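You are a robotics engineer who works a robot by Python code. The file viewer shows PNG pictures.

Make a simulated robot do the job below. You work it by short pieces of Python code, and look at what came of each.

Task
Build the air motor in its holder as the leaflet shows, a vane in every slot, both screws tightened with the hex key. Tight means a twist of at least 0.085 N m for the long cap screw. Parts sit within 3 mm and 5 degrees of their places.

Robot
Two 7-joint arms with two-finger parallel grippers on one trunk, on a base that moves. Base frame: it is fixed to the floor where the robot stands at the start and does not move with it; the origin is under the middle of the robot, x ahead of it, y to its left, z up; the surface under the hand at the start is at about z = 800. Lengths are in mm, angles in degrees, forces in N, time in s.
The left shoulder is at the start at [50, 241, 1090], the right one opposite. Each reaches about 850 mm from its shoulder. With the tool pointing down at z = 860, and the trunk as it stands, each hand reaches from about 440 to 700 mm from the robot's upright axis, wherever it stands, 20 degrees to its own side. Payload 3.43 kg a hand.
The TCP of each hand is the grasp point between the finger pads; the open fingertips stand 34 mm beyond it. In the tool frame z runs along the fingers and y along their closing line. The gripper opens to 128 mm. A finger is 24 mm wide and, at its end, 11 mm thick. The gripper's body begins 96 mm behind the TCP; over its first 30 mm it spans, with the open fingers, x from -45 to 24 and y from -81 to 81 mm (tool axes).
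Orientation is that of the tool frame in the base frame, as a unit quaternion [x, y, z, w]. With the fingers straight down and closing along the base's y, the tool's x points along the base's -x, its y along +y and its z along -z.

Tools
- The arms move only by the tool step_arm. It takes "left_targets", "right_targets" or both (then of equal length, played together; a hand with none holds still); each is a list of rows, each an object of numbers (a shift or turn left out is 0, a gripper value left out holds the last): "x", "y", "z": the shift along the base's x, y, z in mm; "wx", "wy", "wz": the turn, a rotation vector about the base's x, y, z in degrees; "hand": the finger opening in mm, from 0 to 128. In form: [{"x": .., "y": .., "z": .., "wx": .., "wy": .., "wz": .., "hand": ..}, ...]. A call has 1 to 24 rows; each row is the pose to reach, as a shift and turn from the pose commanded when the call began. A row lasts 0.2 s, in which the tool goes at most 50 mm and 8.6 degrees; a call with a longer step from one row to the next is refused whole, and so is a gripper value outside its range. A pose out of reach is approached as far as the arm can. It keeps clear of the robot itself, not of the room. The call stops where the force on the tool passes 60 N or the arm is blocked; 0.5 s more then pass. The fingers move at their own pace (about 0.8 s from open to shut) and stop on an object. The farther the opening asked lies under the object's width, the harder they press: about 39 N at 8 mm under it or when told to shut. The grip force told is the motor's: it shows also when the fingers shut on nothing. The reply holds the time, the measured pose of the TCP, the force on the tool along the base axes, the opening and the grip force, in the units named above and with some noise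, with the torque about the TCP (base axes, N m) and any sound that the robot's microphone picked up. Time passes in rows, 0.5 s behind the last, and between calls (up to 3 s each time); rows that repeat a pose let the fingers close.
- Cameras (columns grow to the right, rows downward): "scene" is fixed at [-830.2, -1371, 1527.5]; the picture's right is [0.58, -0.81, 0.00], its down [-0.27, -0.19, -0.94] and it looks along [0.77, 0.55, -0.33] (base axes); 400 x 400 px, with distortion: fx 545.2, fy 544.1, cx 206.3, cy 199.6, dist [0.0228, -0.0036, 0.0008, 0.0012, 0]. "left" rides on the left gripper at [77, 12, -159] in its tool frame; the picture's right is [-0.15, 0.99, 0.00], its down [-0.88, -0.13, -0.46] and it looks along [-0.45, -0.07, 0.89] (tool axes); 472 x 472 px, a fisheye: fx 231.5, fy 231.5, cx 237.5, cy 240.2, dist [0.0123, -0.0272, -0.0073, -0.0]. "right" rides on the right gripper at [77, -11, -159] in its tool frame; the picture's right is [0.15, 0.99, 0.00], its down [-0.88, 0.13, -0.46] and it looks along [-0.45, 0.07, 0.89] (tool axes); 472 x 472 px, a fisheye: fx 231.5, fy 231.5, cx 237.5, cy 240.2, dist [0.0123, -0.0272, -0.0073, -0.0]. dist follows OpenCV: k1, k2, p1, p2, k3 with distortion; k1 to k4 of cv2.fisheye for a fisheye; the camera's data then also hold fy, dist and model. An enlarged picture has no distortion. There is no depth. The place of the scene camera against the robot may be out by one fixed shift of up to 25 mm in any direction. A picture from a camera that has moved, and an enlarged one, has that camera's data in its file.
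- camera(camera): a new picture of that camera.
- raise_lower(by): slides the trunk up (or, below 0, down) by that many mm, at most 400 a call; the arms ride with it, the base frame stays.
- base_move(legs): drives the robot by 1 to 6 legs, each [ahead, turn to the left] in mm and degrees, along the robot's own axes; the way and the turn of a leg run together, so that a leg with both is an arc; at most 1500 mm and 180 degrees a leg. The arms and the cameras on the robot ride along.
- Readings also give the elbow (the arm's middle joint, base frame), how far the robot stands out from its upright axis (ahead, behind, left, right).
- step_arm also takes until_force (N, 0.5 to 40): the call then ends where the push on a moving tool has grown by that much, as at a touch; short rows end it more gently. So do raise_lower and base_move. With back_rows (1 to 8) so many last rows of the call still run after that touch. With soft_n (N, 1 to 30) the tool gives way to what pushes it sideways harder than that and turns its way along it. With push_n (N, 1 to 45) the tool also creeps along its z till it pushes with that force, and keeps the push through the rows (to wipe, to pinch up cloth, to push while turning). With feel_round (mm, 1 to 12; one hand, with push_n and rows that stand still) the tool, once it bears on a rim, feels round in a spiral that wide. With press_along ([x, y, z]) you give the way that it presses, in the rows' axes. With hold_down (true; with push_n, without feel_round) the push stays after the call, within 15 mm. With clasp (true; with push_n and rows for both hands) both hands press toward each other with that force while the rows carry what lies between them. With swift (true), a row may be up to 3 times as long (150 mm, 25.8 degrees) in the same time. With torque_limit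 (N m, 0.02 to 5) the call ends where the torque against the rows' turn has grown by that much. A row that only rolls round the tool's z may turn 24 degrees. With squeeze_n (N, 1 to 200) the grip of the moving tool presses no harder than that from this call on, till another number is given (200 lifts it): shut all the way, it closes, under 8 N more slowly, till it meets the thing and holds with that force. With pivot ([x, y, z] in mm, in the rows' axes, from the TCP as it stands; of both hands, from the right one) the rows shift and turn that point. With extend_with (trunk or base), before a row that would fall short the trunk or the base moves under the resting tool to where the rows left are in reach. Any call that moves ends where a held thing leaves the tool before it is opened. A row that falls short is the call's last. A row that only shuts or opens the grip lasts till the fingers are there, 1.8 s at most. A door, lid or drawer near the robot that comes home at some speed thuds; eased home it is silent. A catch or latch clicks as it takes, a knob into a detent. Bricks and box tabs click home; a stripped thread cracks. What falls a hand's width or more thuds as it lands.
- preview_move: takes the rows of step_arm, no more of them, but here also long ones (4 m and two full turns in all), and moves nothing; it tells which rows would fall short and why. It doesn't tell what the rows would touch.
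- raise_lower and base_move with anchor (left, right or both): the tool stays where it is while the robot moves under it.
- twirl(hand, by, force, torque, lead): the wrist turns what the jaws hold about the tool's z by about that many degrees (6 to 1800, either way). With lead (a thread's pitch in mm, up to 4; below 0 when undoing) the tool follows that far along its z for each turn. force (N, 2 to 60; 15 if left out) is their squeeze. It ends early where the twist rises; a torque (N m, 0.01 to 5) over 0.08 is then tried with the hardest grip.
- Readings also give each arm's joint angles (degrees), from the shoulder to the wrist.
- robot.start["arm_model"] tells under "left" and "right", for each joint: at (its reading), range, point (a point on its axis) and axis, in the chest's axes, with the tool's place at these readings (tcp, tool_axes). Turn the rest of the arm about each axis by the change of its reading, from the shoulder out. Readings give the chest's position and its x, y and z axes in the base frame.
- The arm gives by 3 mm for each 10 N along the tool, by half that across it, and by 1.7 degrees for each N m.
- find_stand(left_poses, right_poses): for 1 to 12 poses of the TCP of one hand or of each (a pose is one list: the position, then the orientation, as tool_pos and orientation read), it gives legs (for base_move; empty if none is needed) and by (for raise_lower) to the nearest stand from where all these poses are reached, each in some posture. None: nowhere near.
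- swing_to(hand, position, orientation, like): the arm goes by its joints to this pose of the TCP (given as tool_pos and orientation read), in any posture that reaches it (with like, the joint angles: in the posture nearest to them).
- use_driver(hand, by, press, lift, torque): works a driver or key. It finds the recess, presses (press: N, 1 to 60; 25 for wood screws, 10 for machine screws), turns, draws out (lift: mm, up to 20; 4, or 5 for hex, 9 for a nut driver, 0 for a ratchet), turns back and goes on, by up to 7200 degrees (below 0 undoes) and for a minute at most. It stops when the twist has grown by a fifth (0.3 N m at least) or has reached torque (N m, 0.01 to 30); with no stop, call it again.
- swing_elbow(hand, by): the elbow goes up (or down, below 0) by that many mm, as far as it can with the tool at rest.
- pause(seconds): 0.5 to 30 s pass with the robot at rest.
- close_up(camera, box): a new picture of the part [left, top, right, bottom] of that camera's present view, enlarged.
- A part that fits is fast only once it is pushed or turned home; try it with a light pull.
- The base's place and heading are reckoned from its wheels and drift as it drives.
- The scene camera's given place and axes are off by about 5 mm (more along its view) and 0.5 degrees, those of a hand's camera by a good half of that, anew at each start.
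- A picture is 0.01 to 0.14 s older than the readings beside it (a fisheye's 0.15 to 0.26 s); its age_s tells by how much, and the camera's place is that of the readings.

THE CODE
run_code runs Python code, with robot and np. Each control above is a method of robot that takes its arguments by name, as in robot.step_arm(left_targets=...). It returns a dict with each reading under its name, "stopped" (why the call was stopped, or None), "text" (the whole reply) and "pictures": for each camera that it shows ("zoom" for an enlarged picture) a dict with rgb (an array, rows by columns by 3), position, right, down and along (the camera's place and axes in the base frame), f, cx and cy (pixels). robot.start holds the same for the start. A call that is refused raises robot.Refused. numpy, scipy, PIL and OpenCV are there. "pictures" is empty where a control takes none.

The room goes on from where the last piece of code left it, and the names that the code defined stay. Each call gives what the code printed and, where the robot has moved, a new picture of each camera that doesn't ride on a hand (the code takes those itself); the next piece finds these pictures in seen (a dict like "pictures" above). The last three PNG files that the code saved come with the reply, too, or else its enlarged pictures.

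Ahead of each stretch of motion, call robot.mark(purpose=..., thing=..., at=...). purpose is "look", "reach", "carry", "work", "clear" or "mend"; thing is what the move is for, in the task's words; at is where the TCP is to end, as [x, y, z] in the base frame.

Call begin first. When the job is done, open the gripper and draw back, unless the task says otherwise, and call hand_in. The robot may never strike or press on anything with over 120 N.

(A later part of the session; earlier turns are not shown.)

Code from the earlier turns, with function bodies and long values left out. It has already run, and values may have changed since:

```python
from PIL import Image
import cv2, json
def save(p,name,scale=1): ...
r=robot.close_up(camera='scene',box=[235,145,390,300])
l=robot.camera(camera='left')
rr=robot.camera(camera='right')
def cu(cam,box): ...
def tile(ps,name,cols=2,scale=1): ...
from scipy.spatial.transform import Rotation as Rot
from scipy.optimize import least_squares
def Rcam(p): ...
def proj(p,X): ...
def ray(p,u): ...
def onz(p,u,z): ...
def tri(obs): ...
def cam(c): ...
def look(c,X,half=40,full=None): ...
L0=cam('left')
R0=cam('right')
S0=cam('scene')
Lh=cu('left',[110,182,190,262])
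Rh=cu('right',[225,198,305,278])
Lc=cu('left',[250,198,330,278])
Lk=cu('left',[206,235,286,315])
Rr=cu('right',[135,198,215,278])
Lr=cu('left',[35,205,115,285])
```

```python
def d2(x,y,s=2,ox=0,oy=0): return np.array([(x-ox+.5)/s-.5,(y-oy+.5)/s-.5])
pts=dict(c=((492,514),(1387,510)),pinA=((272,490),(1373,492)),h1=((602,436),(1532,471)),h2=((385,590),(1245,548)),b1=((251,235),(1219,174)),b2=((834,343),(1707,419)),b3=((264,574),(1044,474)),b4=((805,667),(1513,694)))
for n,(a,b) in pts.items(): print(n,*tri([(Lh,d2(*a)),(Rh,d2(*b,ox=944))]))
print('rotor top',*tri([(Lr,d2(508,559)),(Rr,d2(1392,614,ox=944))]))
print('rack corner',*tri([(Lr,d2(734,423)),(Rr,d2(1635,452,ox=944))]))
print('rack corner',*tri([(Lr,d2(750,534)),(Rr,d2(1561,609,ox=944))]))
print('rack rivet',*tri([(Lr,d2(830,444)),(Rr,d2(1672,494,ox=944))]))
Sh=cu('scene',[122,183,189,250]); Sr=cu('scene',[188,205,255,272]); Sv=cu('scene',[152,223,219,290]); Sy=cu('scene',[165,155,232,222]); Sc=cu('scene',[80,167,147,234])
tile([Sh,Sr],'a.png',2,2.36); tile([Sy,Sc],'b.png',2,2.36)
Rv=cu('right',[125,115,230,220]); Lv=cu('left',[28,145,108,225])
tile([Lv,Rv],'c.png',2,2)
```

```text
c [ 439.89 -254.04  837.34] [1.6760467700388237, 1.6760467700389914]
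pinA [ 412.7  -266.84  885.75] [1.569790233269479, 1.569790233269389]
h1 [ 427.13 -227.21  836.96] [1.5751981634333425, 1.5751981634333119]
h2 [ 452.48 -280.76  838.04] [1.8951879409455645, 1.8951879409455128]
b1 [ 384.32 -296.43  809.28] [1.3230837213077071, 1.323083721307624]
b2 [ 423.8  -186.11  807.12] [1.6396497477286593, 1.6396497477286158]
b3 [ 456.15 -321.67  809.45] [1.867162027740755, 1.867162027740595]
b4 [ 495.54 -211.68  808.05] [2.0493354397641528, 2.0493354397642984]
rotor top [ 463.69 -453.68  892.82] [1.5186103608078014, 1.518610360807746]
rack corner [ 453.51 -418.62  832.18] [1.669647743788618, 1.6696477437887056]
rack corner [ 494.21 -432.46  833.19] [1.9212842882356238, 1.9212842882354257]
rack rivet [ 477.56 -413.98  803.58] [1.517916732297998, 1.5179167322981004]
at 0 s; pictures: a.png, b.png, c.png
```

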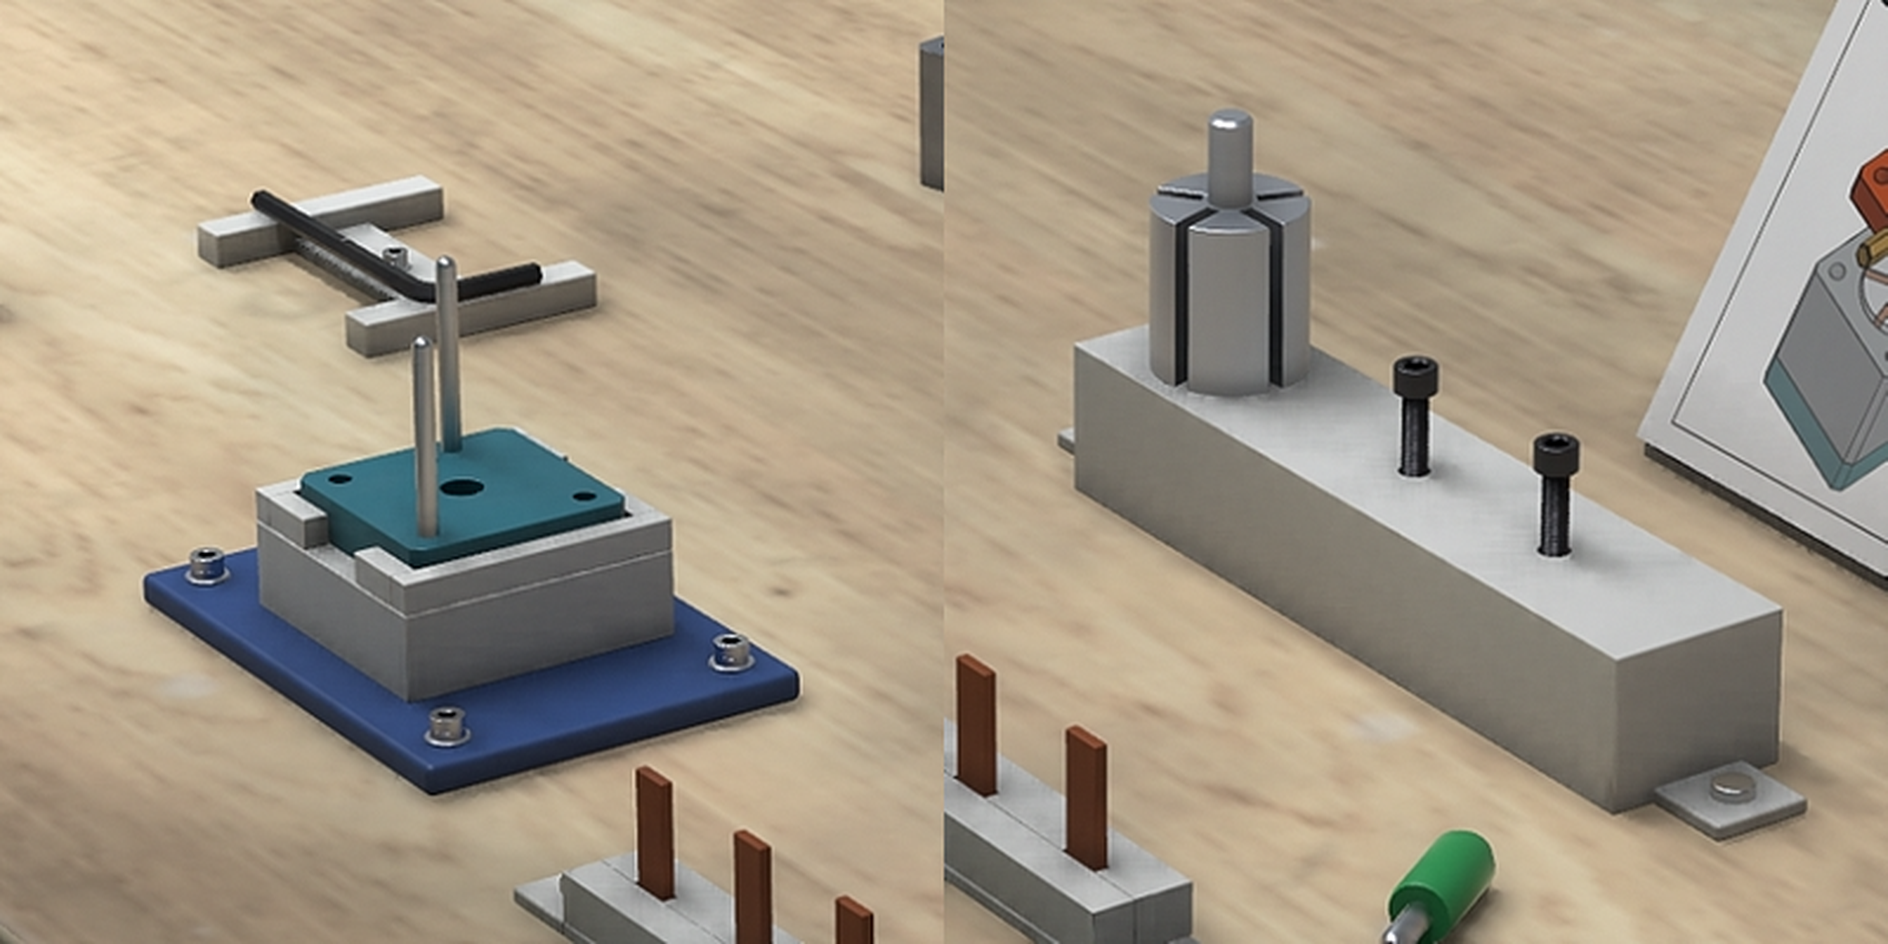

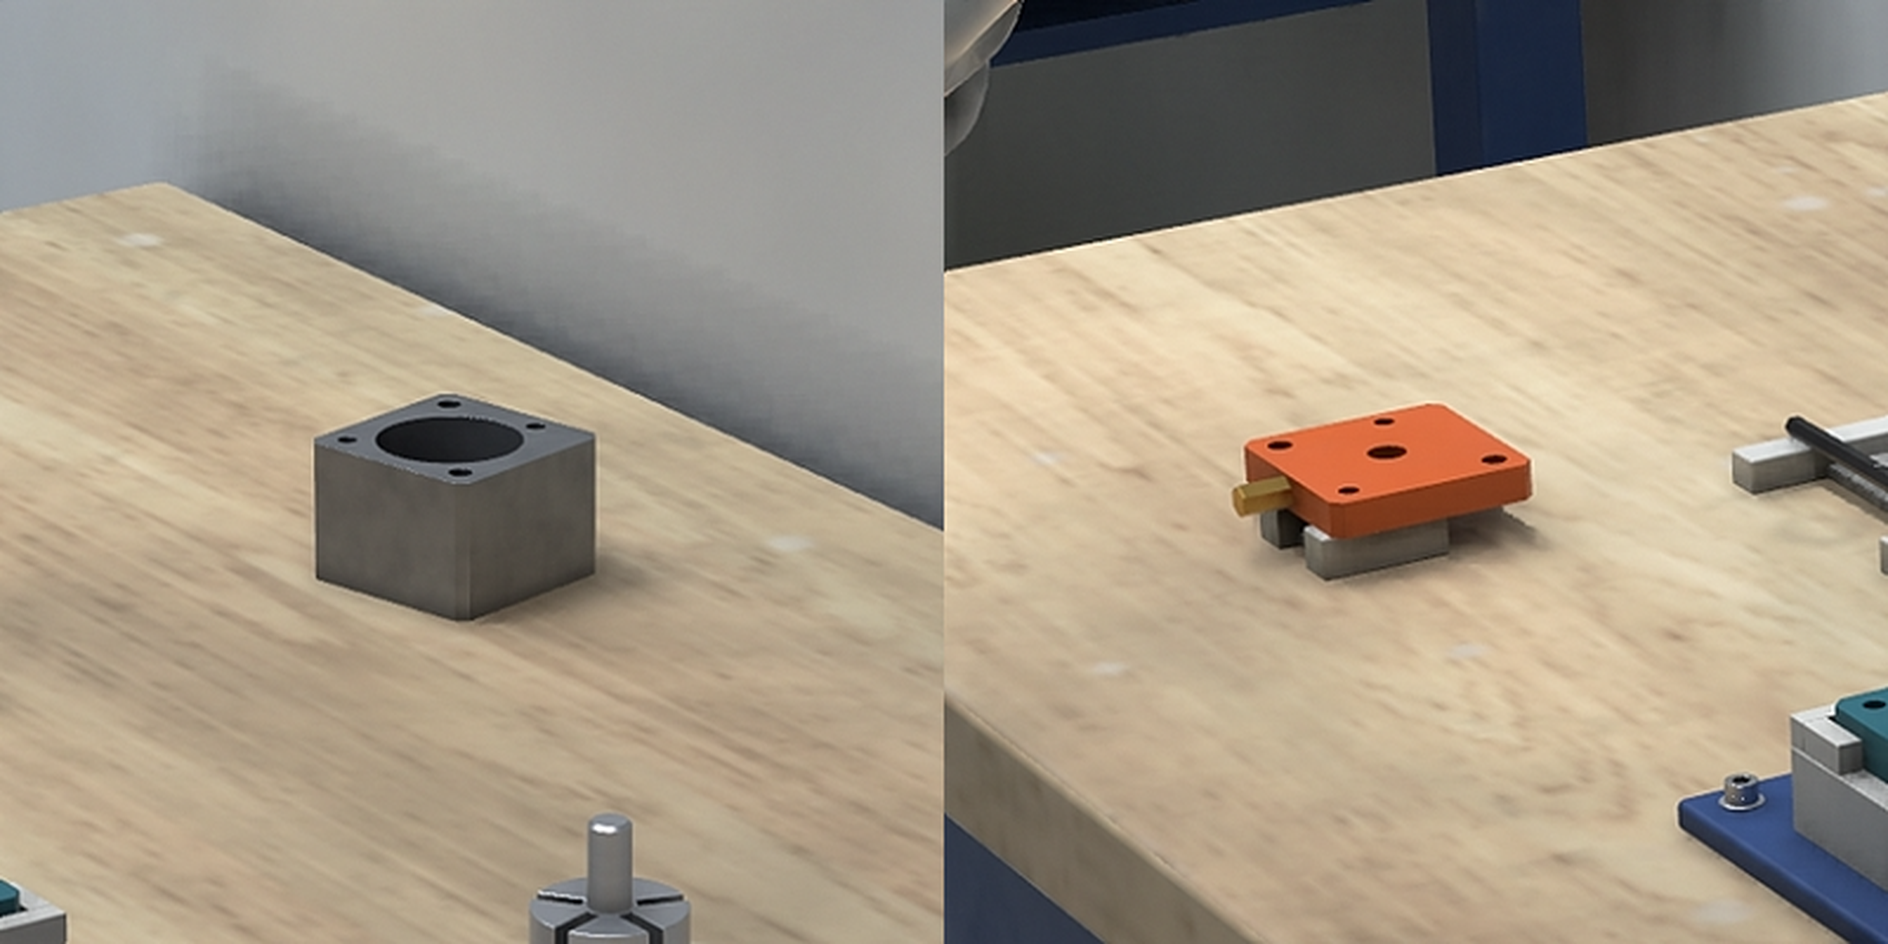

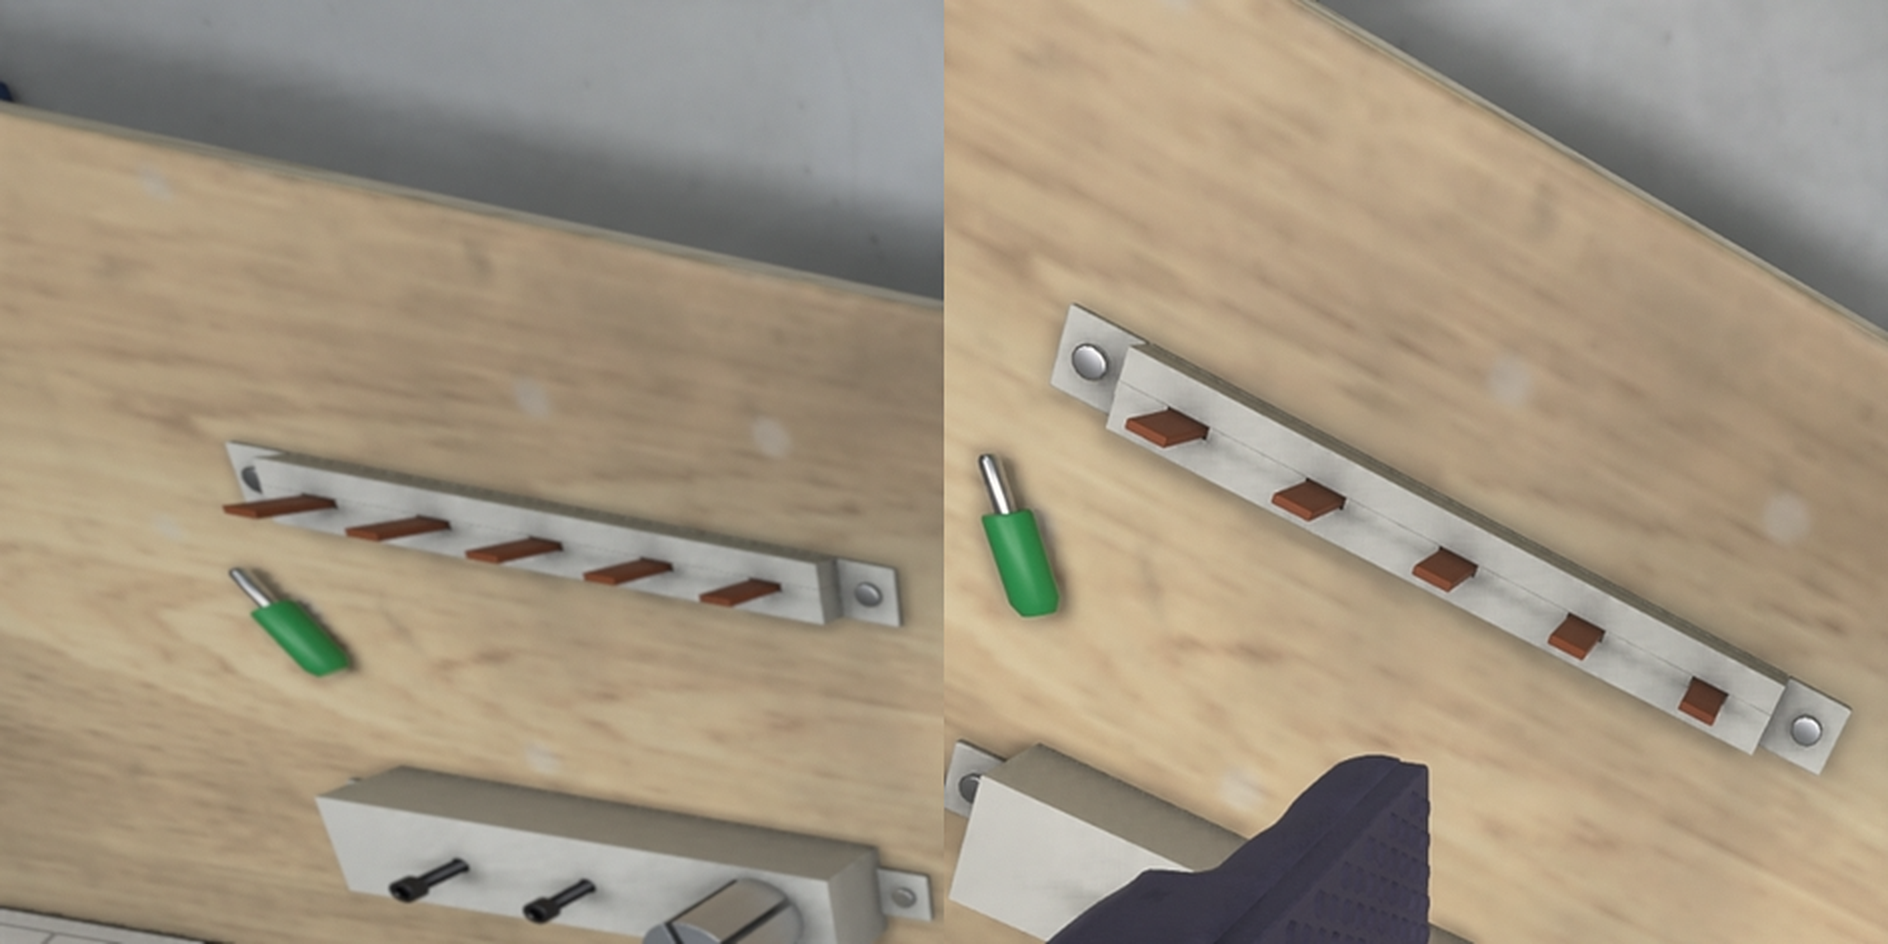

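```python
def ds(x,y,ox=0): return d2(x,y,2.36,ox)
OBS=[]
def ob(n,c,p,u): OBS.append((n,c,{k:v for k,v in p.items() if k!='rgb'},np.array(u,float)))
for n,(a,b) in pts.items(): ob(n,'left',Lh,d2(*a)); ob(n,'right',Rh,d2(*b,ox=944))
for n,u in dict(c=(462,487),pinA=(422,341),pinB=(445,261),h1=(339,479),h2=(584,496),b1=(446,713),b2=(206,554),b3=(731,640),keytip=(258,197),keyshort=(538,272)).items(): ob(n,'scene',Sh,ds(*u))
ob('pinB','right',Rh,d2(1487,718,ox=944))
ob('keytip','left',Lk,d2(1660,475,ox=944)); ob('keyshort','left',Lk,d2(1192,535,ox=944))
for n,a,b in [('rt',(508,559),(1392,614)),('rc1',(734,423),(1635,452)),('rc2',(750,534),(1561,609)),('rr',(830,444),(1672,494))]: ob(n,'left',Lr,d2(*a)); ob(n,'right',Rr,d2(*b,ox=944))
for n,u in dict(rt=(1231,116),rc1=(1075,345),rc3=(1618,659),rc4=(1782,609),s1=(1416,364),s2=(1556,441)).items(): ob(n,'scene',Sr,ds(*u,ox=944))
for n,u in dict(rc3=(78,317),rc4=(119,434),s1=(360,464),s2=(188,436)).items(): ob(n,'left',Lr,d2(*u))
ob('rc3','right',Rv,d2(982,776,ox=944)); ob('rc4','right',Rv,d2(950,899,ox=944))
for n,a,b in [('cc',(446,476),(1386,452)),('cA',(371,358),(1348,490)),('c1',(587,398),(1280,445)),('c2',(309,553),(1493,459)),('cB',(543,542),(1383,422))]: ob(n,'left',Lc,d2(*a)); ob(n,'scene',Sc,ds(*b,ox=944))
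for n,a,b in [('v1',(716,600),(1696,713)),('v2',(601,579),(1567,647)),('v3',(483,557),(1431,579)),('v4',(363,535),(1292,508)),('v5',(240,512),(1146,435))]: ob(n,'left',Lv,d2(*a)); ob(n,'right',Rv,d2(*b,ox=944))
ob('v1','scene',Sh,ds(653,774));ob('v2','scene',Sh,ds(752,839));ob('v3','scene',Sh,ds(854,905));ob('v4','scene',Sr,ds(976,663,944));ob('v5','scene',Sr,ds(1086,735,944))
def corr(p,e):
    q=dict(p); R=Rcam(p); q['position']=np.array(p['position'])+e[:3]@R
    R2=Rot.from_rotvec(np.radians(e[3:])).as_matrix().T@R
    q['right'],q['down'],q['along']=R2; return q
names=sorted({o[0] for o in OBS})
X0=np.array([tri([(o[2],o[3]) for o in OBS if o[0]==n])[0] for n in names])
ci=dict(scene=0,left=1,right=2)
def res(x):
    E=x[:18].reshape(3,6); X=x[18:].reshape(-1,3); r=[]
    for n,c,p,u in OBS: r+=list((proj(corr(p,E[ci[c]]),X[names.index(n)])-u)/0.7)
    r+=list(E[0]/[15,15,15,.5,.5,.5])+list(E[1]/[2,2,2,.25,.25,.25])+list(E[2]/[2,2,2,.25,.25,.25])
    P=dict(zip(names,X))
    for g in [['b1','b2','b3','b4'],['c','h1','h2'],['rc1','rc2','rc3','rc4'],['cc','cA','cB','c1','c2'],['v1','v2','v3','v4','v5'],['s1','s2'],['keytip','keyshort']]:
        z=np.array([P[k][2] for k in g]); r+=list((z-z.mean())/0.2)
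    return np.array(r)
s=least_squares(res,np.r_[np.zeros(18),X0.ravel()])
E=s.x[:18].reshape(3,6); P=dict(zip(names,s.x[18:].reshape(-1,3)))
print(E,np.sqrt(np.mean(s.fun**2)))
d=(P['b2']-P['b1'])+(P['b4']-P['b3'])+(P['rc1']-P['rc3']); TH=np.degrees(np.arctan2(d[1],d[0]))-90; print(TH)
U=np.array([np.cos(np.radians(TH)),np.sin(np.radians(TH)),0]); V=np.array([-U[1],U[0],0]); Z=np.array([0,0,1.])
for n in names: print(n,P[n],'uv',np.array([P[n]@U,P[n]@V]),'rel',np.array([(P[n]-P['c'])@U,(P[n]-P['c'])@V]))
Syc=corr(Sy,E[0])
for zt in (838,840):
  print([onz(Syc,ds(*u),zt) for u in [(347,440),(536,426),(460,472),(449,404),(449,439)]])
print('edge',[onz(corr(Lv,E[1]),d2(*u),799)@U for u in [(5,110),(940,305)]])
```

```text
[[ 1.28 13.79  2.39 -0.47  0.03 -0.13]
 [-0.5  -1.14  2.21  0.01  0.13 -0.02]
 [ 0.51  1.4  -2.36 -0.13  0.02  0.1 ]] 0.4083396966419764
-19.381276023194104
b1 [ 385.17 -294.67  809.52] uv [ 461.13 -150.15] rel [-38.32 -58.23]
b2 [ 423.98 -184.52  809.5 ] uv [461.18 -33.36] rel [-38.26  58.56]
b3 [ 457.13 -320.17  809.45] uv [ 537.48 -150.32] rel [ 38.04 -58.4 ]
b4 [ 495.84 -210.14  809.49] uv [537.48 -33.69] rel [38.04 58.24]
c [ 440.63 -252.45  837.81] uv [499.44 -91.92] rel [0. 0.]
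c1 [511.7   61.37 817.83] uv [462.34 227.7 ] rel [-37.1  319.63]
c2 [537.38   7.39 817.84] uv [504.47 185.3 ] rel [  5.03 277.22]
cA [497.54  21.45 817.84] uv [462.22 185.35] rel [-37.22 277.27]
cB [541.51  52.52 817.81] uv [493.39 229.25] rel [ -6.05 321.17]
cc [524.41  34.4  817.83] uv [483.28 206.48] rel [-16.16 298.4 ]
h1 [ 427.68 -225.54  837.82] uv [478.29 -70.83] rel [-21.15  21.09]
h2 [ 453.48 -279.32  837.81] uv [ 520.47 -113.  ] rel [ 21.03 -21.07]
keyshort [ 625.57 -119.12  808.43] uv [629.65  95.23] rel [130.21 187.15]
keytip [624.44 -20.01 808.5 ] uv [595.7  188.34] rel [ 96.26 280.27]
pinA [ 413.57 -265.28  885.88] uv [ 478.17 -113.01] rel [-21.27 -21.08]
pinB [ 457.34 -234.72  885.95] uv [509.31 -69.64] rel [ 9.87 22.28]
rc1 [ 455.05 -417.86  830.79] uv [ 567.93 -243.17] rel [  68.49 -151.25]
rc2 [ 496.33 -432.22  830.81] uv [ 611.64 -243.02] rel [ 112.2  -151.09]
rc3 [ 388.71 -606.62  830.76] uv [ 567.99 -443.25] rel [  68.55 -351.33]
rc4 [ 429.46 -621.26  830.83] uv [ 611.29 -443.54] rel [ 111.85 -351.62]
rr [ 479.48 -413.38  801.66] uv [ 589.49 -230.84] rel [  90.05 -138.92]
rt [ 465.62 -453.46  891.13] uv [ 589.71 -273.25] rel [  90.27 -181.32]
s1 [ 442.26 -519.31  856.15] uv [ 589.53 -343.12] rel [  90.09 -251.19]
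s2 [ 425.32 -566.63  856.16] uv [ 589.26 -393.37] rel [  89.82 -301.45]
v1 [ 336.32 -396.54  838.43] uv [ 448.85 -262.46] rel [ -50.59 -170.54]
v2 [ 323.01 -434.39  838.33] uv [ 448.86 -302.58] rel [ -50.58 -210.66]
v3 [ 309.63 -472.43  838.34] uv [ 448.86 -342.91] rel [ -50.58 -250.99]
v4 [ 296.31 -510.19  838.4 ] uv [ 448.83 -382.95] rel [ -50.62 -291.03]
v5 [ 282.87 -548.17  838.42] uv [ 448.75 -423.23] rel [ -50.69 -331.31]
[array([ 769.72, -147.71,  838.  ]), array([ 810.49, -182.87,  838.  ]), array([ 765.99, -189.43,  838.  ]), array([ 811.93, -151.6 ,  838.  ]), array([ 787.06, -170.05,  838.  ])]
[array([ 764.98, -151.34,  840.  ]), array([ 805.63, -186.4 ,  840.  ]), array([ 761.26, -192.94,  840.  ]), array([ 807.07, -155.22,  840.  ]), array([ 782.27, -173.62,  840.  ])]
edge [np.float64(337.0285373266141), np.float64(336.203342256349)]
at 0 s; pictures: none, as the robot has not moved
```

```python
def Rdown(yaw,tilt=0):
    # yaw 0: camera side (tool x) toward -x. tilt>0: fingers lean away from the camera side
    return Rot.from_euler('z',yaw,degrees=True)*Rot.from_euler('y',-tilt,degrees=True)*Rot.from_quat([0,1,0,0])
def pose(p,R): return [float(a) for a in p]+[float(a) for a in R.as_quat()]
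def fs(l=None,r=None):
    k={}
    if l:k['left_poses']=l
    if r:k['right_poses']=r
    try: return robot.find_stand(**k)['text']
    except robot.Refused as e: return 'refused '+str(e)
print('cyl R',fs(r=[pose([789,-170,850],Rdown(-5))]))
print('cyl R tilt',fs(r=[pose([789,-170,850],Rdown(-5,25))]))
print('cyl L',fs(l=[pose([789,-170,850],Rdown(-5))]))
print('all R',fs(r=[pose([789,-170,850],Rdown(-5)),pose([440,-252,890],Rdown(70)),pose([465,-453,890],Rdown(TH)),pose([283,-548,860],Rdown(TH))]))
print('others R',fs(r=[pose([440,-252,890],Rdown(TH)),pose([465,-453,890],Rdown(TH)),pose([283,-548,860],Rdown(TH)),pose([336,-396,860],Rdown(TH)),pose([425,-566,880],Rdown(TH))]))
print('L',fs(l=[pose([440,-252,910],Rdown(TH)),pose([524,34,840],Rdown(TH))]))
print('L key',fs(l=[pose([615,-45,835],Rdown(TH))]))
print('R key',fs(r=[pose([615,-45,835],Rdown(TH)),pose([524,34,840],Rdown(TH))]))
save(cu('scene',[0,180,220,400]),'a.png',2.3)
tile([cu('left',[150,0,330,180]),cu('right',[240,0,420,180])],'b.png',2,2)
```

```text
cyl R legs: [[0.0, 45.0], [212.1, 0.0], [0.0, -15.0]]
by: 0.0
cyl R tilt legs: [[0.0, 45.0], [212.1, 0.0], [0.0, -45.0]]
by: 0.0
cyl L legs: [[75.0, 0.0], [0.0, -90.0]]
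by: 0.0
all R legs: [[0.0, 45.0], [212.1, 0.0], [0.0, -30.0]]
by: 0.0
others R legs: []
by: 0.0
L legs: [[0.0, -45.0], [106.1, 0.0], [0.0, 30.0]]
by: 0.0
L key legs: [[0.0, -45.0], [106.1, 0.0], [0.0, 30.0]]
by: 0.0
R key legs: [[75.0, 0.0], [0.0, 15.0]]
by: 0.0
at 0 s; pictures: scene, a.png, b.png
```

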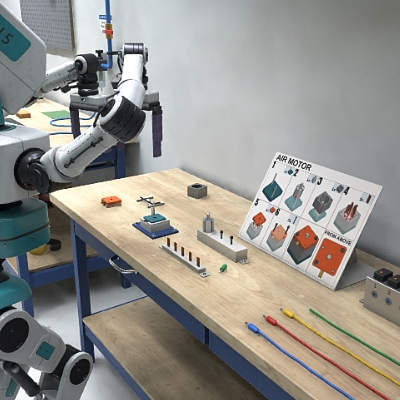

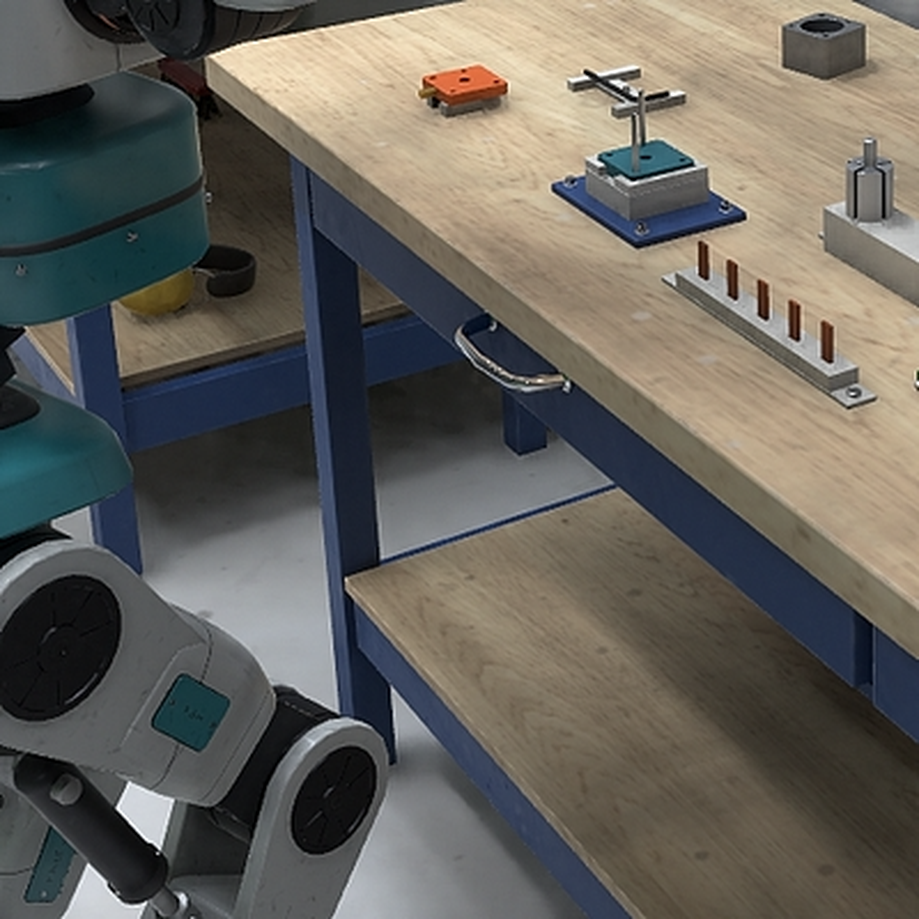

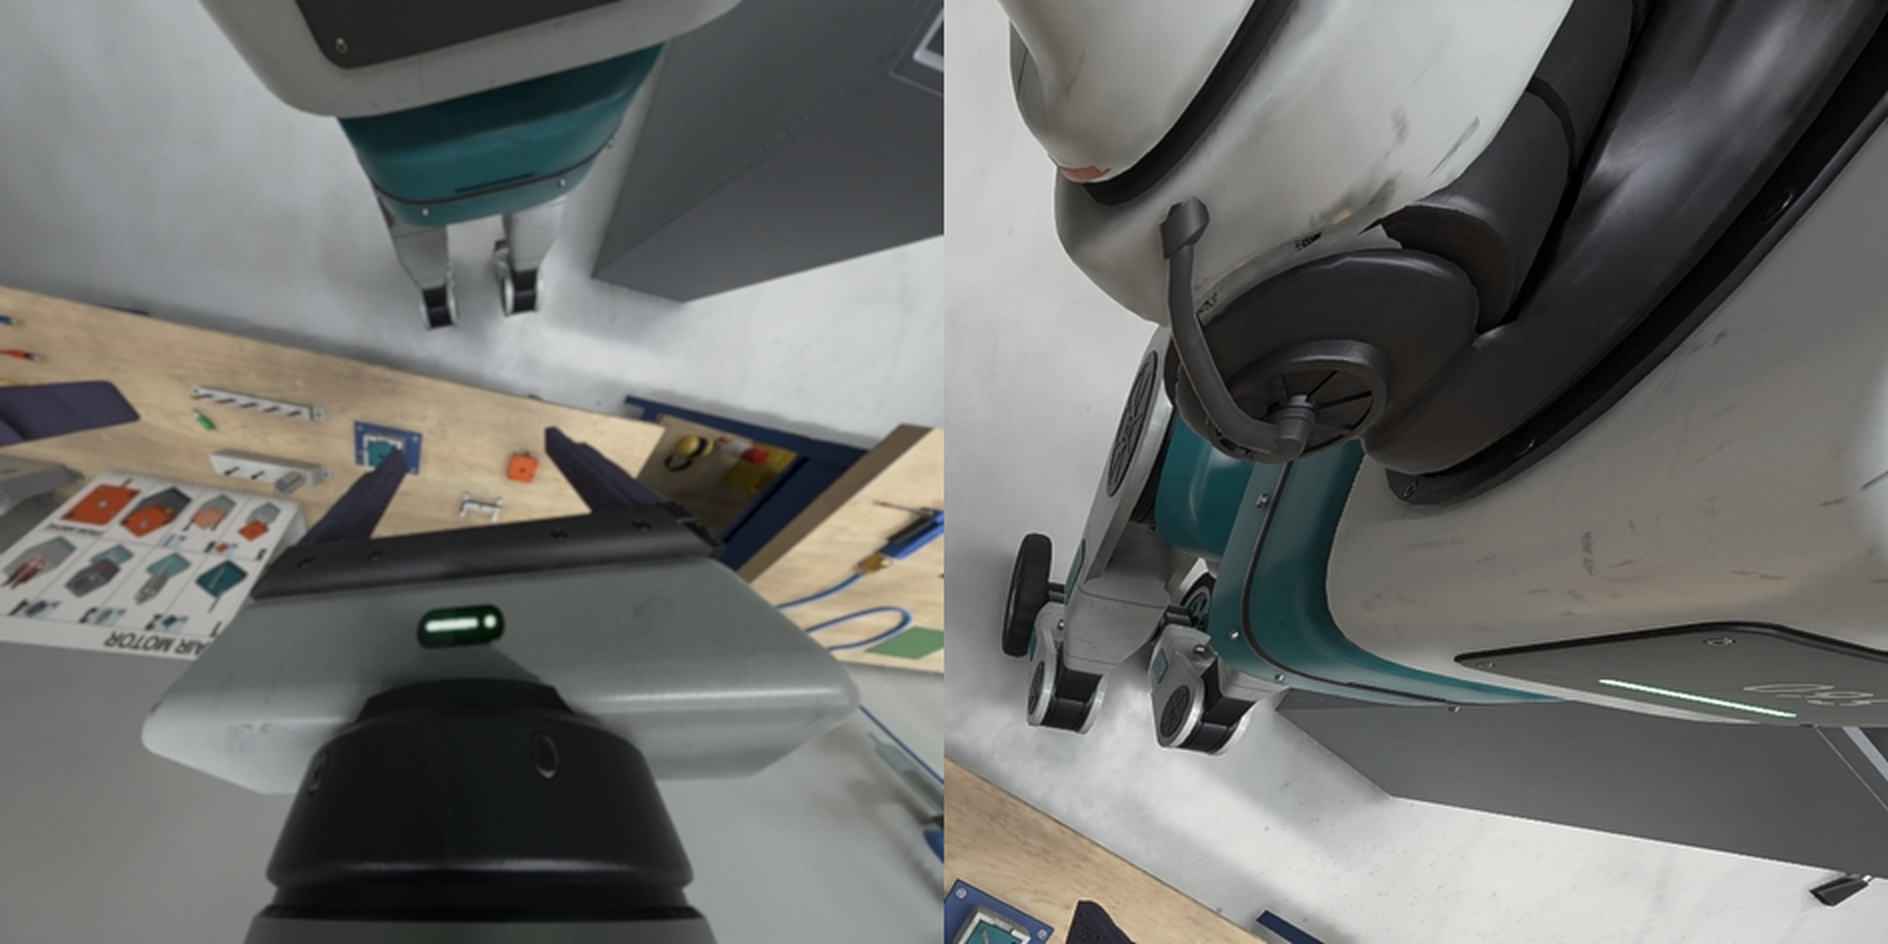

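```python
AM=robot.start['arm_model']
def fk(side,q,full=False):
    m=AM[side]; R=np.eye(3); t=np.zeros(3); J=[]
    for i in range(7):
        a=np.array(m['axis'][i]); p=np.array(m['point'][i])
        J.append((R@p+t,R@a))
        Ri=Rot.from_rotvec(a/np.linalg.norm(a)*np.radians(q[i]-m['at'][i])).as_matrix()
        t=t+R@(p-Ri@p); R=R@Ri
    pos=R@np.array(m['tcp'])+t; Rt=R@np.array(m['tool_axes']).T
    return (pos,Rt,J) if full else (pos,Rt)
def ik(side,p,R,q0=None,chest=(0,0,1089.3),head=0,iters=80,margin=3):
    m=AM[side]; Rh_=Rot.from_euler('z',-head,degrees=True)
    p=Rh_.apply(np.array(p,float)-chest); Rm=(Rh_*R).as_matrix()
    lo,hi=np.array(m['range']).T; lo=lo+margin; hi=hi-margin
    q=np.clip(np.array(m['at'] if q0 is None else q0,float),lo,hi)
    for _ in range(iters):
        pos,Rt,J=fk(side,q,True)
        e=np.r_[p-pos,200*Rot.from_matrix(Rm@Rt.T).as_rotvec()]
        if np.linalg.norm(e)<.3: break
        Jm=np.array([np.r_[np.cross(a,pos-o),200*a] for o,a in J]).T
        free=np.ones(7)
        for _2 in range(3):
            Jf=Jm*free; dq=np.degrees(Jf.T@np.linalg.solve(Jf@Jf.T+100*np.eye(6),e))
            bad=((q<=lo+1e-6)&(dq<0))|((q>=hi-1e-6)&(dq>0))
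            if not bad.any(): break
            free[bad]=0
        dq*=min(1,12/max(abs(dq).max(),1e-9)); q=np.clip(q+dq,lo,hi)
    return q,np.linalg.norm(e)
L0c,R0c,S0c=corr(L0,E[1]),corr(R0,E[2]),corr(S0,E[0])
print('right knee',tri([(L0c,d2(418,212)),(R0c,d2(588,268)),(S0c,(91,367))]))
print('left knee',tri([(L0c,d2(568,194)),(R0c,d2(708,301))]))
print('belly',tri([(L0c,d2(404,86)),(R0c,d2(720,224))]))
Sk=corr(cu('scene',[0,180,220,400]),E[0])
def onu(p,u,uu):
    d=ray(p,u); o=p['position']; X=o+d*(uu-o@U)/(d@U); return X,X@V
print('handle root',onu(Sk,d2(567,386,2.3),360),onu(Sk,d2(493,326,2.3),360),'shelf',onu(Sk,d2(346,578,2.3),365),'corner',onz(Sk,d2(206,55,2.3),798))
m=AM['right']; pp=np.array(m['point']); print(np.linalg.norm(pp[3]-pp[1]),np.linalg.norm(pp[5]-pp[3]))
for side in ('right','left'):
  for bx,by,hd in [(0,0,0),(50,0,0),(75,0,0),(75,0,10),(75,-13,-19.4)]:
    out=[]
    for tilt in (0,15,25,35,45,55):
        R=Rdown(-5,tilt); p=np.array([789,-170,822])-R.apply([0,0,20])
        out.append(min(ik(side,p,R,chest=(bx,by,cz),head=hd)[1] for cz in (1089,1000)))
    print(side,bx,by,hd,np.array(out))
```

```text
right knee (array([ 187.98, -137.42,  349.62]), [8.549798701780162, 16.90458750810205, 22.57810974660705])
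left knee (array([184.91, 136.23, 398.94]), [0.21840480266572412, 0.21840480266562418])
belly (array([100.55, -84.79, 807.55]), [0.00535588010703646, 0.00535588010701282])
handle root (array([ 270.09, -317.05,  726.4 ]), np.float64(-209.45700495001003)) (array([ 310.55, -202.03,  726.55]), np.float64(-87.52483190377038)) shelf (array([441.  , 153.71, 301.77]), np.float64(291.3432770023423)) corner [468.87 323.17 798.  ]
310.6717560384272 300.56408634432694
right 0 0 0 [176.16 144.89 126.77 111.47 100.8   95.33]
right 50 0 0 [142.92 111.39  93.23  78.5   68.42  64.21]
right 75 0 0 [127.29  95.81  77.79  63.35  53.85  50.56]
right 75 0 10 [68.72 34.72 15.11  0.05  0.15  0.02]
right 75 -13 -19.4 [259.41 232.9  217.89 205.83 197.15 192.54]
left 0 0 0 [158.74 123.23 101.11  80.9   64.26  51.03]
left 50 0 0 [129.61  95.21  73.6   55.1   39.21  26.42]
left 75 0 0 [115.77  81.98  60.89  43.36  28.31  16.31]
left 75 0 10 [154.96 123.06 105.91  88.42  74.35  71.48]
left 75 -13 -19.4 [57.63 18.16  0.1   0.02  0.05  0.04]
at 0 s; pictures: 043_zoom.png
```

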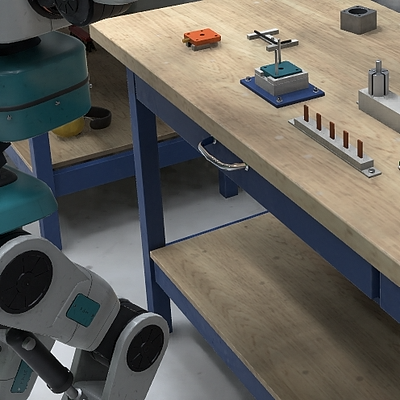

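```python
ST=dict(robot.start)
def cur(side): return np.array(ST[side+'_tool_pos'],float),Rot.from_quat(ST[side+'_orientation'])
def row(p0,R0_,p,R,hand=None):
    d=np.array(p)-p0; w=np.degrees((R*R0_.inv()).as_rotvec())
    r=dict(x=float(d[0]),y=float(d[1]),z=float(d[2]),wx=float(w[0]),wy=float(w[1]),wz=float(w[2]))
    if hand is not None: r['hand']=float(hand)
    return r
def prev(side,poses,stand=None):
    p0,Ra=cur(side); rows=[]
    for p,R in poses:
        if stand is not None:
            Q=Rot.from_euler('z',-stand[2],degrees=True); p=Q.apply(np.array(p,float)-[stand[0],stand[1],0]); R=Q*R
        rows.append(row(p0,Ra,p,R))
    try: return robot.preview_move(**{side+'_targets':rows})['text']
    except robot.Refused as e: return 'refused '+str(e)
def arc(a,t):
    t_=np.radians(t); return (a/t_*np.sin(t_),a/t_*(1-np.cos(t_)),t)
cy=np.array([onz(Syc,ds(*u),838) for u in [(347,440),(536,426),(460,472),(449,404)]])
d=cy[1]-cy[0]; d0=P['pinB']-P['pinA']; print('turn',np.degrees(np.arctan2(d0[1],d0[0])-np.arctan2(d[1],d[0])))
d=cy[3]-cy[2]; d0=P['h1']-P['h2']; print('turn',np.degrees(np.arctan2(d0[1],d0[0])-np.arctan2(d[1],d[0])))
Rrc=corr(Rr,E[2])
for u in [(1425,486),(1337,531),(1366,611),(1472,633),(1510,554)]:
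    X=onz(Rrc,d2(*u,ox=944),871)-P['rt']; print(np.hypot(X[0],X[1]),(np.degrees(np.arctan2(X@V,X@U)))%360,(np.degrees(np.arctan2(X@V,X@U)))%72)
for a,t in [(130,-25),(140,-28),(150,-30)]:
    st=arc(a,t); print('STAND',a,t,st)
    for yaw,tilt in [(85,0),(175,0)]:
        print(' cyl',yaw,prev('left',[([789,-170,950],Rdown(yaw,tilt)),([789,-170,845],Rdown(yaw,tilt)),([789,-170,900],Rdown(yaw,tilt)),([440,-252,970],Rdown(yaw+75,tilt)),([440,-252,885],Rdown(yaw+75,tilt))],st))
    print(' R',prev('right',[([465,-453,950],Rdown(-60)),([465,-453,905],Rdown(-60)),([440,-252,910],Rdown(-60)),([336,-396,860],Rdown(-109)),([283,-548,860],Rdown(-109)),([440,-252,920],Rdown(-20)),([440,-252,920],Rdown(-110)),([440,-252,920],Rdown(-200)),([440,-252,1000],Rdown(-100))],st))
```

```text
turn 75.70996634348022
turn 76.16378576465581
17.89496064608664 197.12941606116712 53.12941606116712
17.340046013606717 272.1926697576183 56.19266975761832
16.590151409196114 339.0857010541417 51.08570105414168
18.228637095310177 55.51274222456792 55.51274222456792
18.52140843395375 124.74194093026473 52.74194093026473
STAND 130 -25 (np.float64(125.9140622630656), np.float64(-27.914475555412466), -25)
 cyl 85 left hand would fall short: row 1, 2, 3, 4, 5 (row 1: joint 4 at its end (1 is at the shoulder); short by 22.0 mm and 6.0 degrees; another posture of the arm reaches the last pose; with extend_with the robot looks for a place from which the rows are in reach)
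 cyl 175 left hand would fall short: row 1, 2, 3, 4, 5 (row 1: joint 6, 7 at its end (1 is at the shoulder); short by 242.0 mm and 101.0 degrees; another posture of the arm reaches the last pose; with extend_with the robot looks for a place from which the rows are in reach)
 R right hand would fall short: row 3, 4, 5, 6, 7, 8, 9 (row 3: the arm would meet the other arm; short by 80.0 mm and 0.0 degrees; no clear posture reaches the last pose from here; it does with the base -100.0 mm ahead and 0.0 to the left; it does with the tool turned by [-8.0, 29.0, 0.0] degrees about the base axes; with extend_with the robot looks for a place from which the rows are in reach)
STAND 140 -28 (np.float64(134.49369574521293), np.float64(-33.53304455515231), -28)
 cyl 85 left hand would fall short: row 4, 5 (row 4: joint 7 at its end (1 is at the shoulder); short by 142.0 mm and 111.0 degrees; another posture of the arm reaches the last pose; with extend_with the robot looks for a place from which the rows are in reach)
 cyl 175 left hand would fall short: row 1, 2, 3, 4 (row 1: joint 6, 7 at its end (1 is at the shoulder); short by 242.0 mm and 97.0 degrees; another posture of the arm reaches the last pose; with extend_with the robot looks for a place from which the rows are in reach)
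 R right hand would fall short: row 3, 4, 5, 6, 7, 8, 9 (row 3: the arm would meet the other arm; short by 94.0 mm and 0.0 degrees; no clear posture reaches the last pose from here; it does with the base -100.0 mm ahead and 0.0 to the left; it does with the tool turned by [-9.0, 29.0, 0.0] degrees about the base axes; with extend_with the robot looks for a place from which the rows are in reach)
STAND 150 -30 (np.float64(143.23944878270578), np.float64(-38.380894625605166), -30)
 cyl 85 left hand would fall short: row 4, 5 (row 4: joint 7 at its end (1 is at the shoulder); short by 136.0 mm and 106.0 degrees; another posture of the arm reaches the last pose; with extend_with the robot looks for a place from which the rows are in reach)
 cyl 175 left hand would fall short: row 1, 2, 3, 4 (row 1: joint 6, 7 at its end (1 is at the shoulder); short by 240.0 mm and 94.0 degrees; another posture of the arm reaches the last pose; with extend_with the robot looks for a place from which the rows are in reach)
 R right hand would fall short: row 3, 4, 5, 6, 7, 8, 9 (row 3: joint 1, 2 at its end (1 is at the shoulder); short by 117.0 mm and 0.0 degrees; no clear posture reaches the last pose from here; it does with the tool turned by [13.0, 27.0, 0.0] degrees about the base axes; with extend_with the robot looks for a place from which the rows are in reach)
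at 0 s; pictures: scene
```

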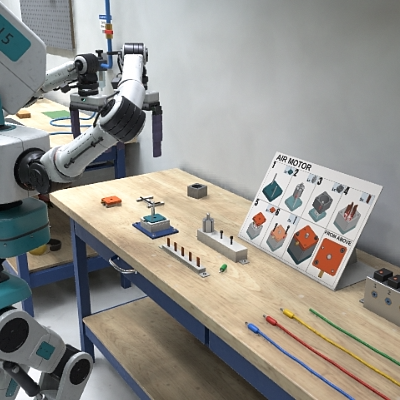

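```python
def prev2(Lp=None,Rp=None,stand=None):
    k={}; n=max(len(Lp or []),len(Rp or []))
    for side,poses in (('left',Lp),('right',Rp)):
        if not poses: continue
        poses=list(poses)+[poses[-1]]*(n-len(poses))
        p0,Ra=cur(side); rows=[]
        for p,R in poses:
            if stand is not None:
                Q=Rot.from_euler('z',-stand[2],degrees=True); p=Q.apply(np.array(p,float)-[stand[0],stand[1],stand[3] if len(stand)>3 else 0]); R=Q*R
            rows.append(row(p0,Ra,p,R))
        k[side+'_targets']=rows
    try: return robot.preview_move(**k)['text'].replace('with extend_with the robot looks for a place from which the rows are in reach','').replace('(1 is at the shoulder)','')
    except robot.Refused as e: return 'refused '+str(e)
def G(X,yaw,tilt=0,depth=34,dx=0):
    R=Rdown(yaw,tilt); return (np.array(X,float)-R.apply([dx,0,depth]),R)
for a,t in [(110,-22),(120,-25),(130,-25),(140,-25),(140,-20)]:
    st=arc(a,t); print('STAND',a,t,np.array(st))
    for yaw,tilt in [(85,-15),(85,-25),(-5,15),(-5,25),(175,-20)]:
        pre=[G([700,-100,950],yaw/2,tilt/2)]
        print(' cyl',yaw,tilt,prev2(pre+[G([789,-170,880],yaw,tilt,20),G([789,-170,826],yaw,tilt,20),G([789,-170,880],yaw,tilt,20),G([440,-252,940],yaw+76,tilt,20),G([440,-252,866],yaw+76,tilt,20)],None,st))
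    print(' R',prev2([G([700,0,950],40)],[([465,-453,950],Rdown(-60)),([465,-453,905],Rdown(-60)),([440,-252,910],Rdown(-60)),([336,-396,860],Rdown(-109)),([283,-548,860],Rdown(-109)),([440,-252,920],Rdown(-20)),([440,-252,920],Rdown(-110)),([440,-252,920],Rdown(-175)),([440,-252,1000],Rdown(-100))],st))
save(cu('scene',[282,178,312,208]),'a.png',2.5)
```

```text
STAND 110 -22 [107.32 -20.86 -22.  ]
 cyl 85 -15 left hand would fall short: row 2, 3, 4, 5, 6 (row 2: the arm is stretched; short by 23.0 mm and 7.0 degrees; another posture of the arm reaches the last pose; )
 cyl 85 -25 left hand would fall short: row 5, 6 (row 5: joint 4 at its end ; short by 321.0 mm and 247.0 degrees; another posture of the arm reaches the last pose; )
 cyl -5 15 every row is in reach
 cyl -5 25 left hand would fall short: row 5, 6 (row 5: the arm would meet the robot's body; short by 70.0 mm and 15.0 degrees; no clear posture reaches the last pose from here; it does with the tool turned by [-10.0, -10.0, -5.0] degrees about the base axes; )
 cyl 175 -20 left hand would fall short: row 2, 3, 4, 5, 6 (row 2: joint 3, 7 at its end ; short by 82.0 mm and 156.0 degrees; no clear posture reaches the last pose from here; it does with the tool turned by [-10.0, -11.0, -4.0] degrees about the base axes; )
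 R right hand would fall short: row 3, 6, 7, 8, 9 (row 3: joint 1, 2 at its end ; short by 32.0 mm and 0.0 degrees; no clear posture reaches the last pose from here; it does with the base 100.0 mm ahead and 0.0 to the left; it does with the tool turned by [8.0, 13.0, 0.0] degrees about the base axes; )
STAND 120 -25 [116.23 -25.77 -25.  ]
 cyl 85 -15 left hand would fall short: row 5, 6 (row 5: joint 7 at its end ; short by 152.0 mm and 117.0 degrees; another posture of the arm reaches the last pose; )
 cyl 85 -25 left hand would fall short: row 5, 6 (row 5: joint 7 at its end ; short by 154.0 mm and 117.0 degrees; another posture of the arm reaches the last pose; )
 cyl -5 15 every row is in reach
 cyl -5 25 left hand would fall short: row 5, 6 (row 5: the arm would meet the robot's body; short by 31.0 mm and 6.0 degrees; no clear posture reaches the last pose from here; it does with the tool turned by [-10.0, -11.0, -5.0] degrees about the base axes; )
 cyl 175 -20 left hand would fall short: row 2, 3, 4, 5, 6 (row 2: joint 7 at its end ; short by 72.0 mm and 138.0 degrees; another posture of the arm reaches the last pose; )
 R right hand would fall short: row 3, 4, 6, 7, 8, 9 (row 3: joint 1, 2 at its end ; short by 67.0 mm and 0.0 degrees; no clear posture reaches the last pose from here; it does with the base -100.0 mm ahead and 0.0 to the left; it does with the tool turned by [-8.0, 29.0, 0.0] degrees about the base axes; )
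STAND 130 -25 [125.91 -27.91 -25.  ]
 cyl 85 -15 left hand would fall short: row 5, 6 (row 5: joint 7 at its end ; short by 148.0 mm and 114.0 degrees; another posture of the arm reaches the last pose; )
 cyl 85 -25 left hand would fall short: row 5, 6 (row 5: joint 7 at its end ; short by 148.0 mm and 113.0 degrees; another posture of the arm reaches the last pose; )
 cyl -5 15 every row is in reach
 cyl -5 25 left hand would fall short: row 5, 6 (row 5: the arm would meet the robot's body; short by 29.0 mm and 6.0 degrees; no clear posture reaches the last pose from here; it does with the tool turned by [-10.0, -11.0, -5.0] degrees about the base axes; )
 cyl 175 -20 left hand would fall short: row 2, 3, 4, 5, 6 (row 2: joint 7 at its end ; short by 69.0 mm and 135.0 degrees; another posture of the arm reaches the last pose; )
 R right hand would fall short: row 3, 4, 6, 7, 8, 9 (row 3: joint 1, 2 at its end ; short by 56.0 mm and 0.0 degrees; no clear posture reaches the last pose from here; it does with the base -100.0 mm ahead and 0.0 to the left; it does with the tool turned by [-8.0, 29.0, 0.0] degrees about the base axes; )
STAND 140 -25 [135.6  -30.06 -25.  ]
 cyl 85 -15 left hand would fall short: row 5, 6 (row 5: joint 7 at its end ; short by 145.0 mm and 111.0 degrees; another posture of the arm reaches the last pose; )
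 cyl 85 -25 left hand would fall short: row 5, 6 (row 5: joint 7 at its end ; short by 145.0 mm and 110.0 degrees; another posture of the arm reaches the last pose; )
 cyl -5 15 every row is in reach
 cyl -5 25 left hand would fall short: row 5, 6 (row 5: the arm would meet the robot's body; short by 31.0 mm and 6.0 degrees; no clear posture reaches the last pose from here; it does with the tool turned by [-10.0, -11.0, -5.0] degrees about the base axes; )
 cyl 175 -20 left hand would fall short: row 2, 3, 4, 5, 6 (row 2: joint 7 at its end ; short by 68.0 mm and 132.0 degrees; another posture of the arm reaches the last pose; )
 R right hand would fall short: row 3, 4, 6, 7, 8, 9 (row 3: joint 1, 2 at its end ; short by 48.0 mm and 0.0 degrees; no clear posture reaches the last pose from here; it does with the base -100.0 mm ahead and 0.0 to the left; it does with the tool turned by [-8.0, 29.0, 0.0] degrees about the base axes; )
STAND 140 -20 [137.17 -24.19 -20.  ]
 cyl 85 -15 left hand would fall short: row 5, 6 (row 5: joint 7 at its end ; short by 153.0 mm and 118.0 degrees; another posture of the arm reaches the last pose; )
 cyl 85 -25 left hand would fall short: row 5, 6 (row 5: joint 7 at its end ; short by 155.0 mm and 118.0 degrees; another posture of the arm reaches the last pose; )
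 cyl -5 15 left hand would fall short: row 5, 6 (row 5: the arm would meet the robot's body; short by 20.0 mm and 4.0 degrees; no clear posture reaches the last pose from here; it does with the tool turned by [-10.0, -10.0, -3.0] degrees about the base axes; )
 cyl -5 25 left hand would fall short: row 5, 6 (row 5: the arm would meet the robot's body; short by 90.0 mm and 19.0 degrees; no clear posture reaches the last pose from here; it does with the tool turned by [-15.0, 0.0, 0.0] degrees about the base axes; )
 cyl 175 -20 left hand would fall short: row 2, 3, 4, 5, 6 (row 2: joint 7 at its end ; short by 72.0 mm and 139.0 degrees; no clear posture reaches the last pose from here; it does with the tool turned by [-10.0, -10.0, -4.0] degrees about the base axes; )
 R every row is in reach
at 0 s; pictures: scene, a.png
```

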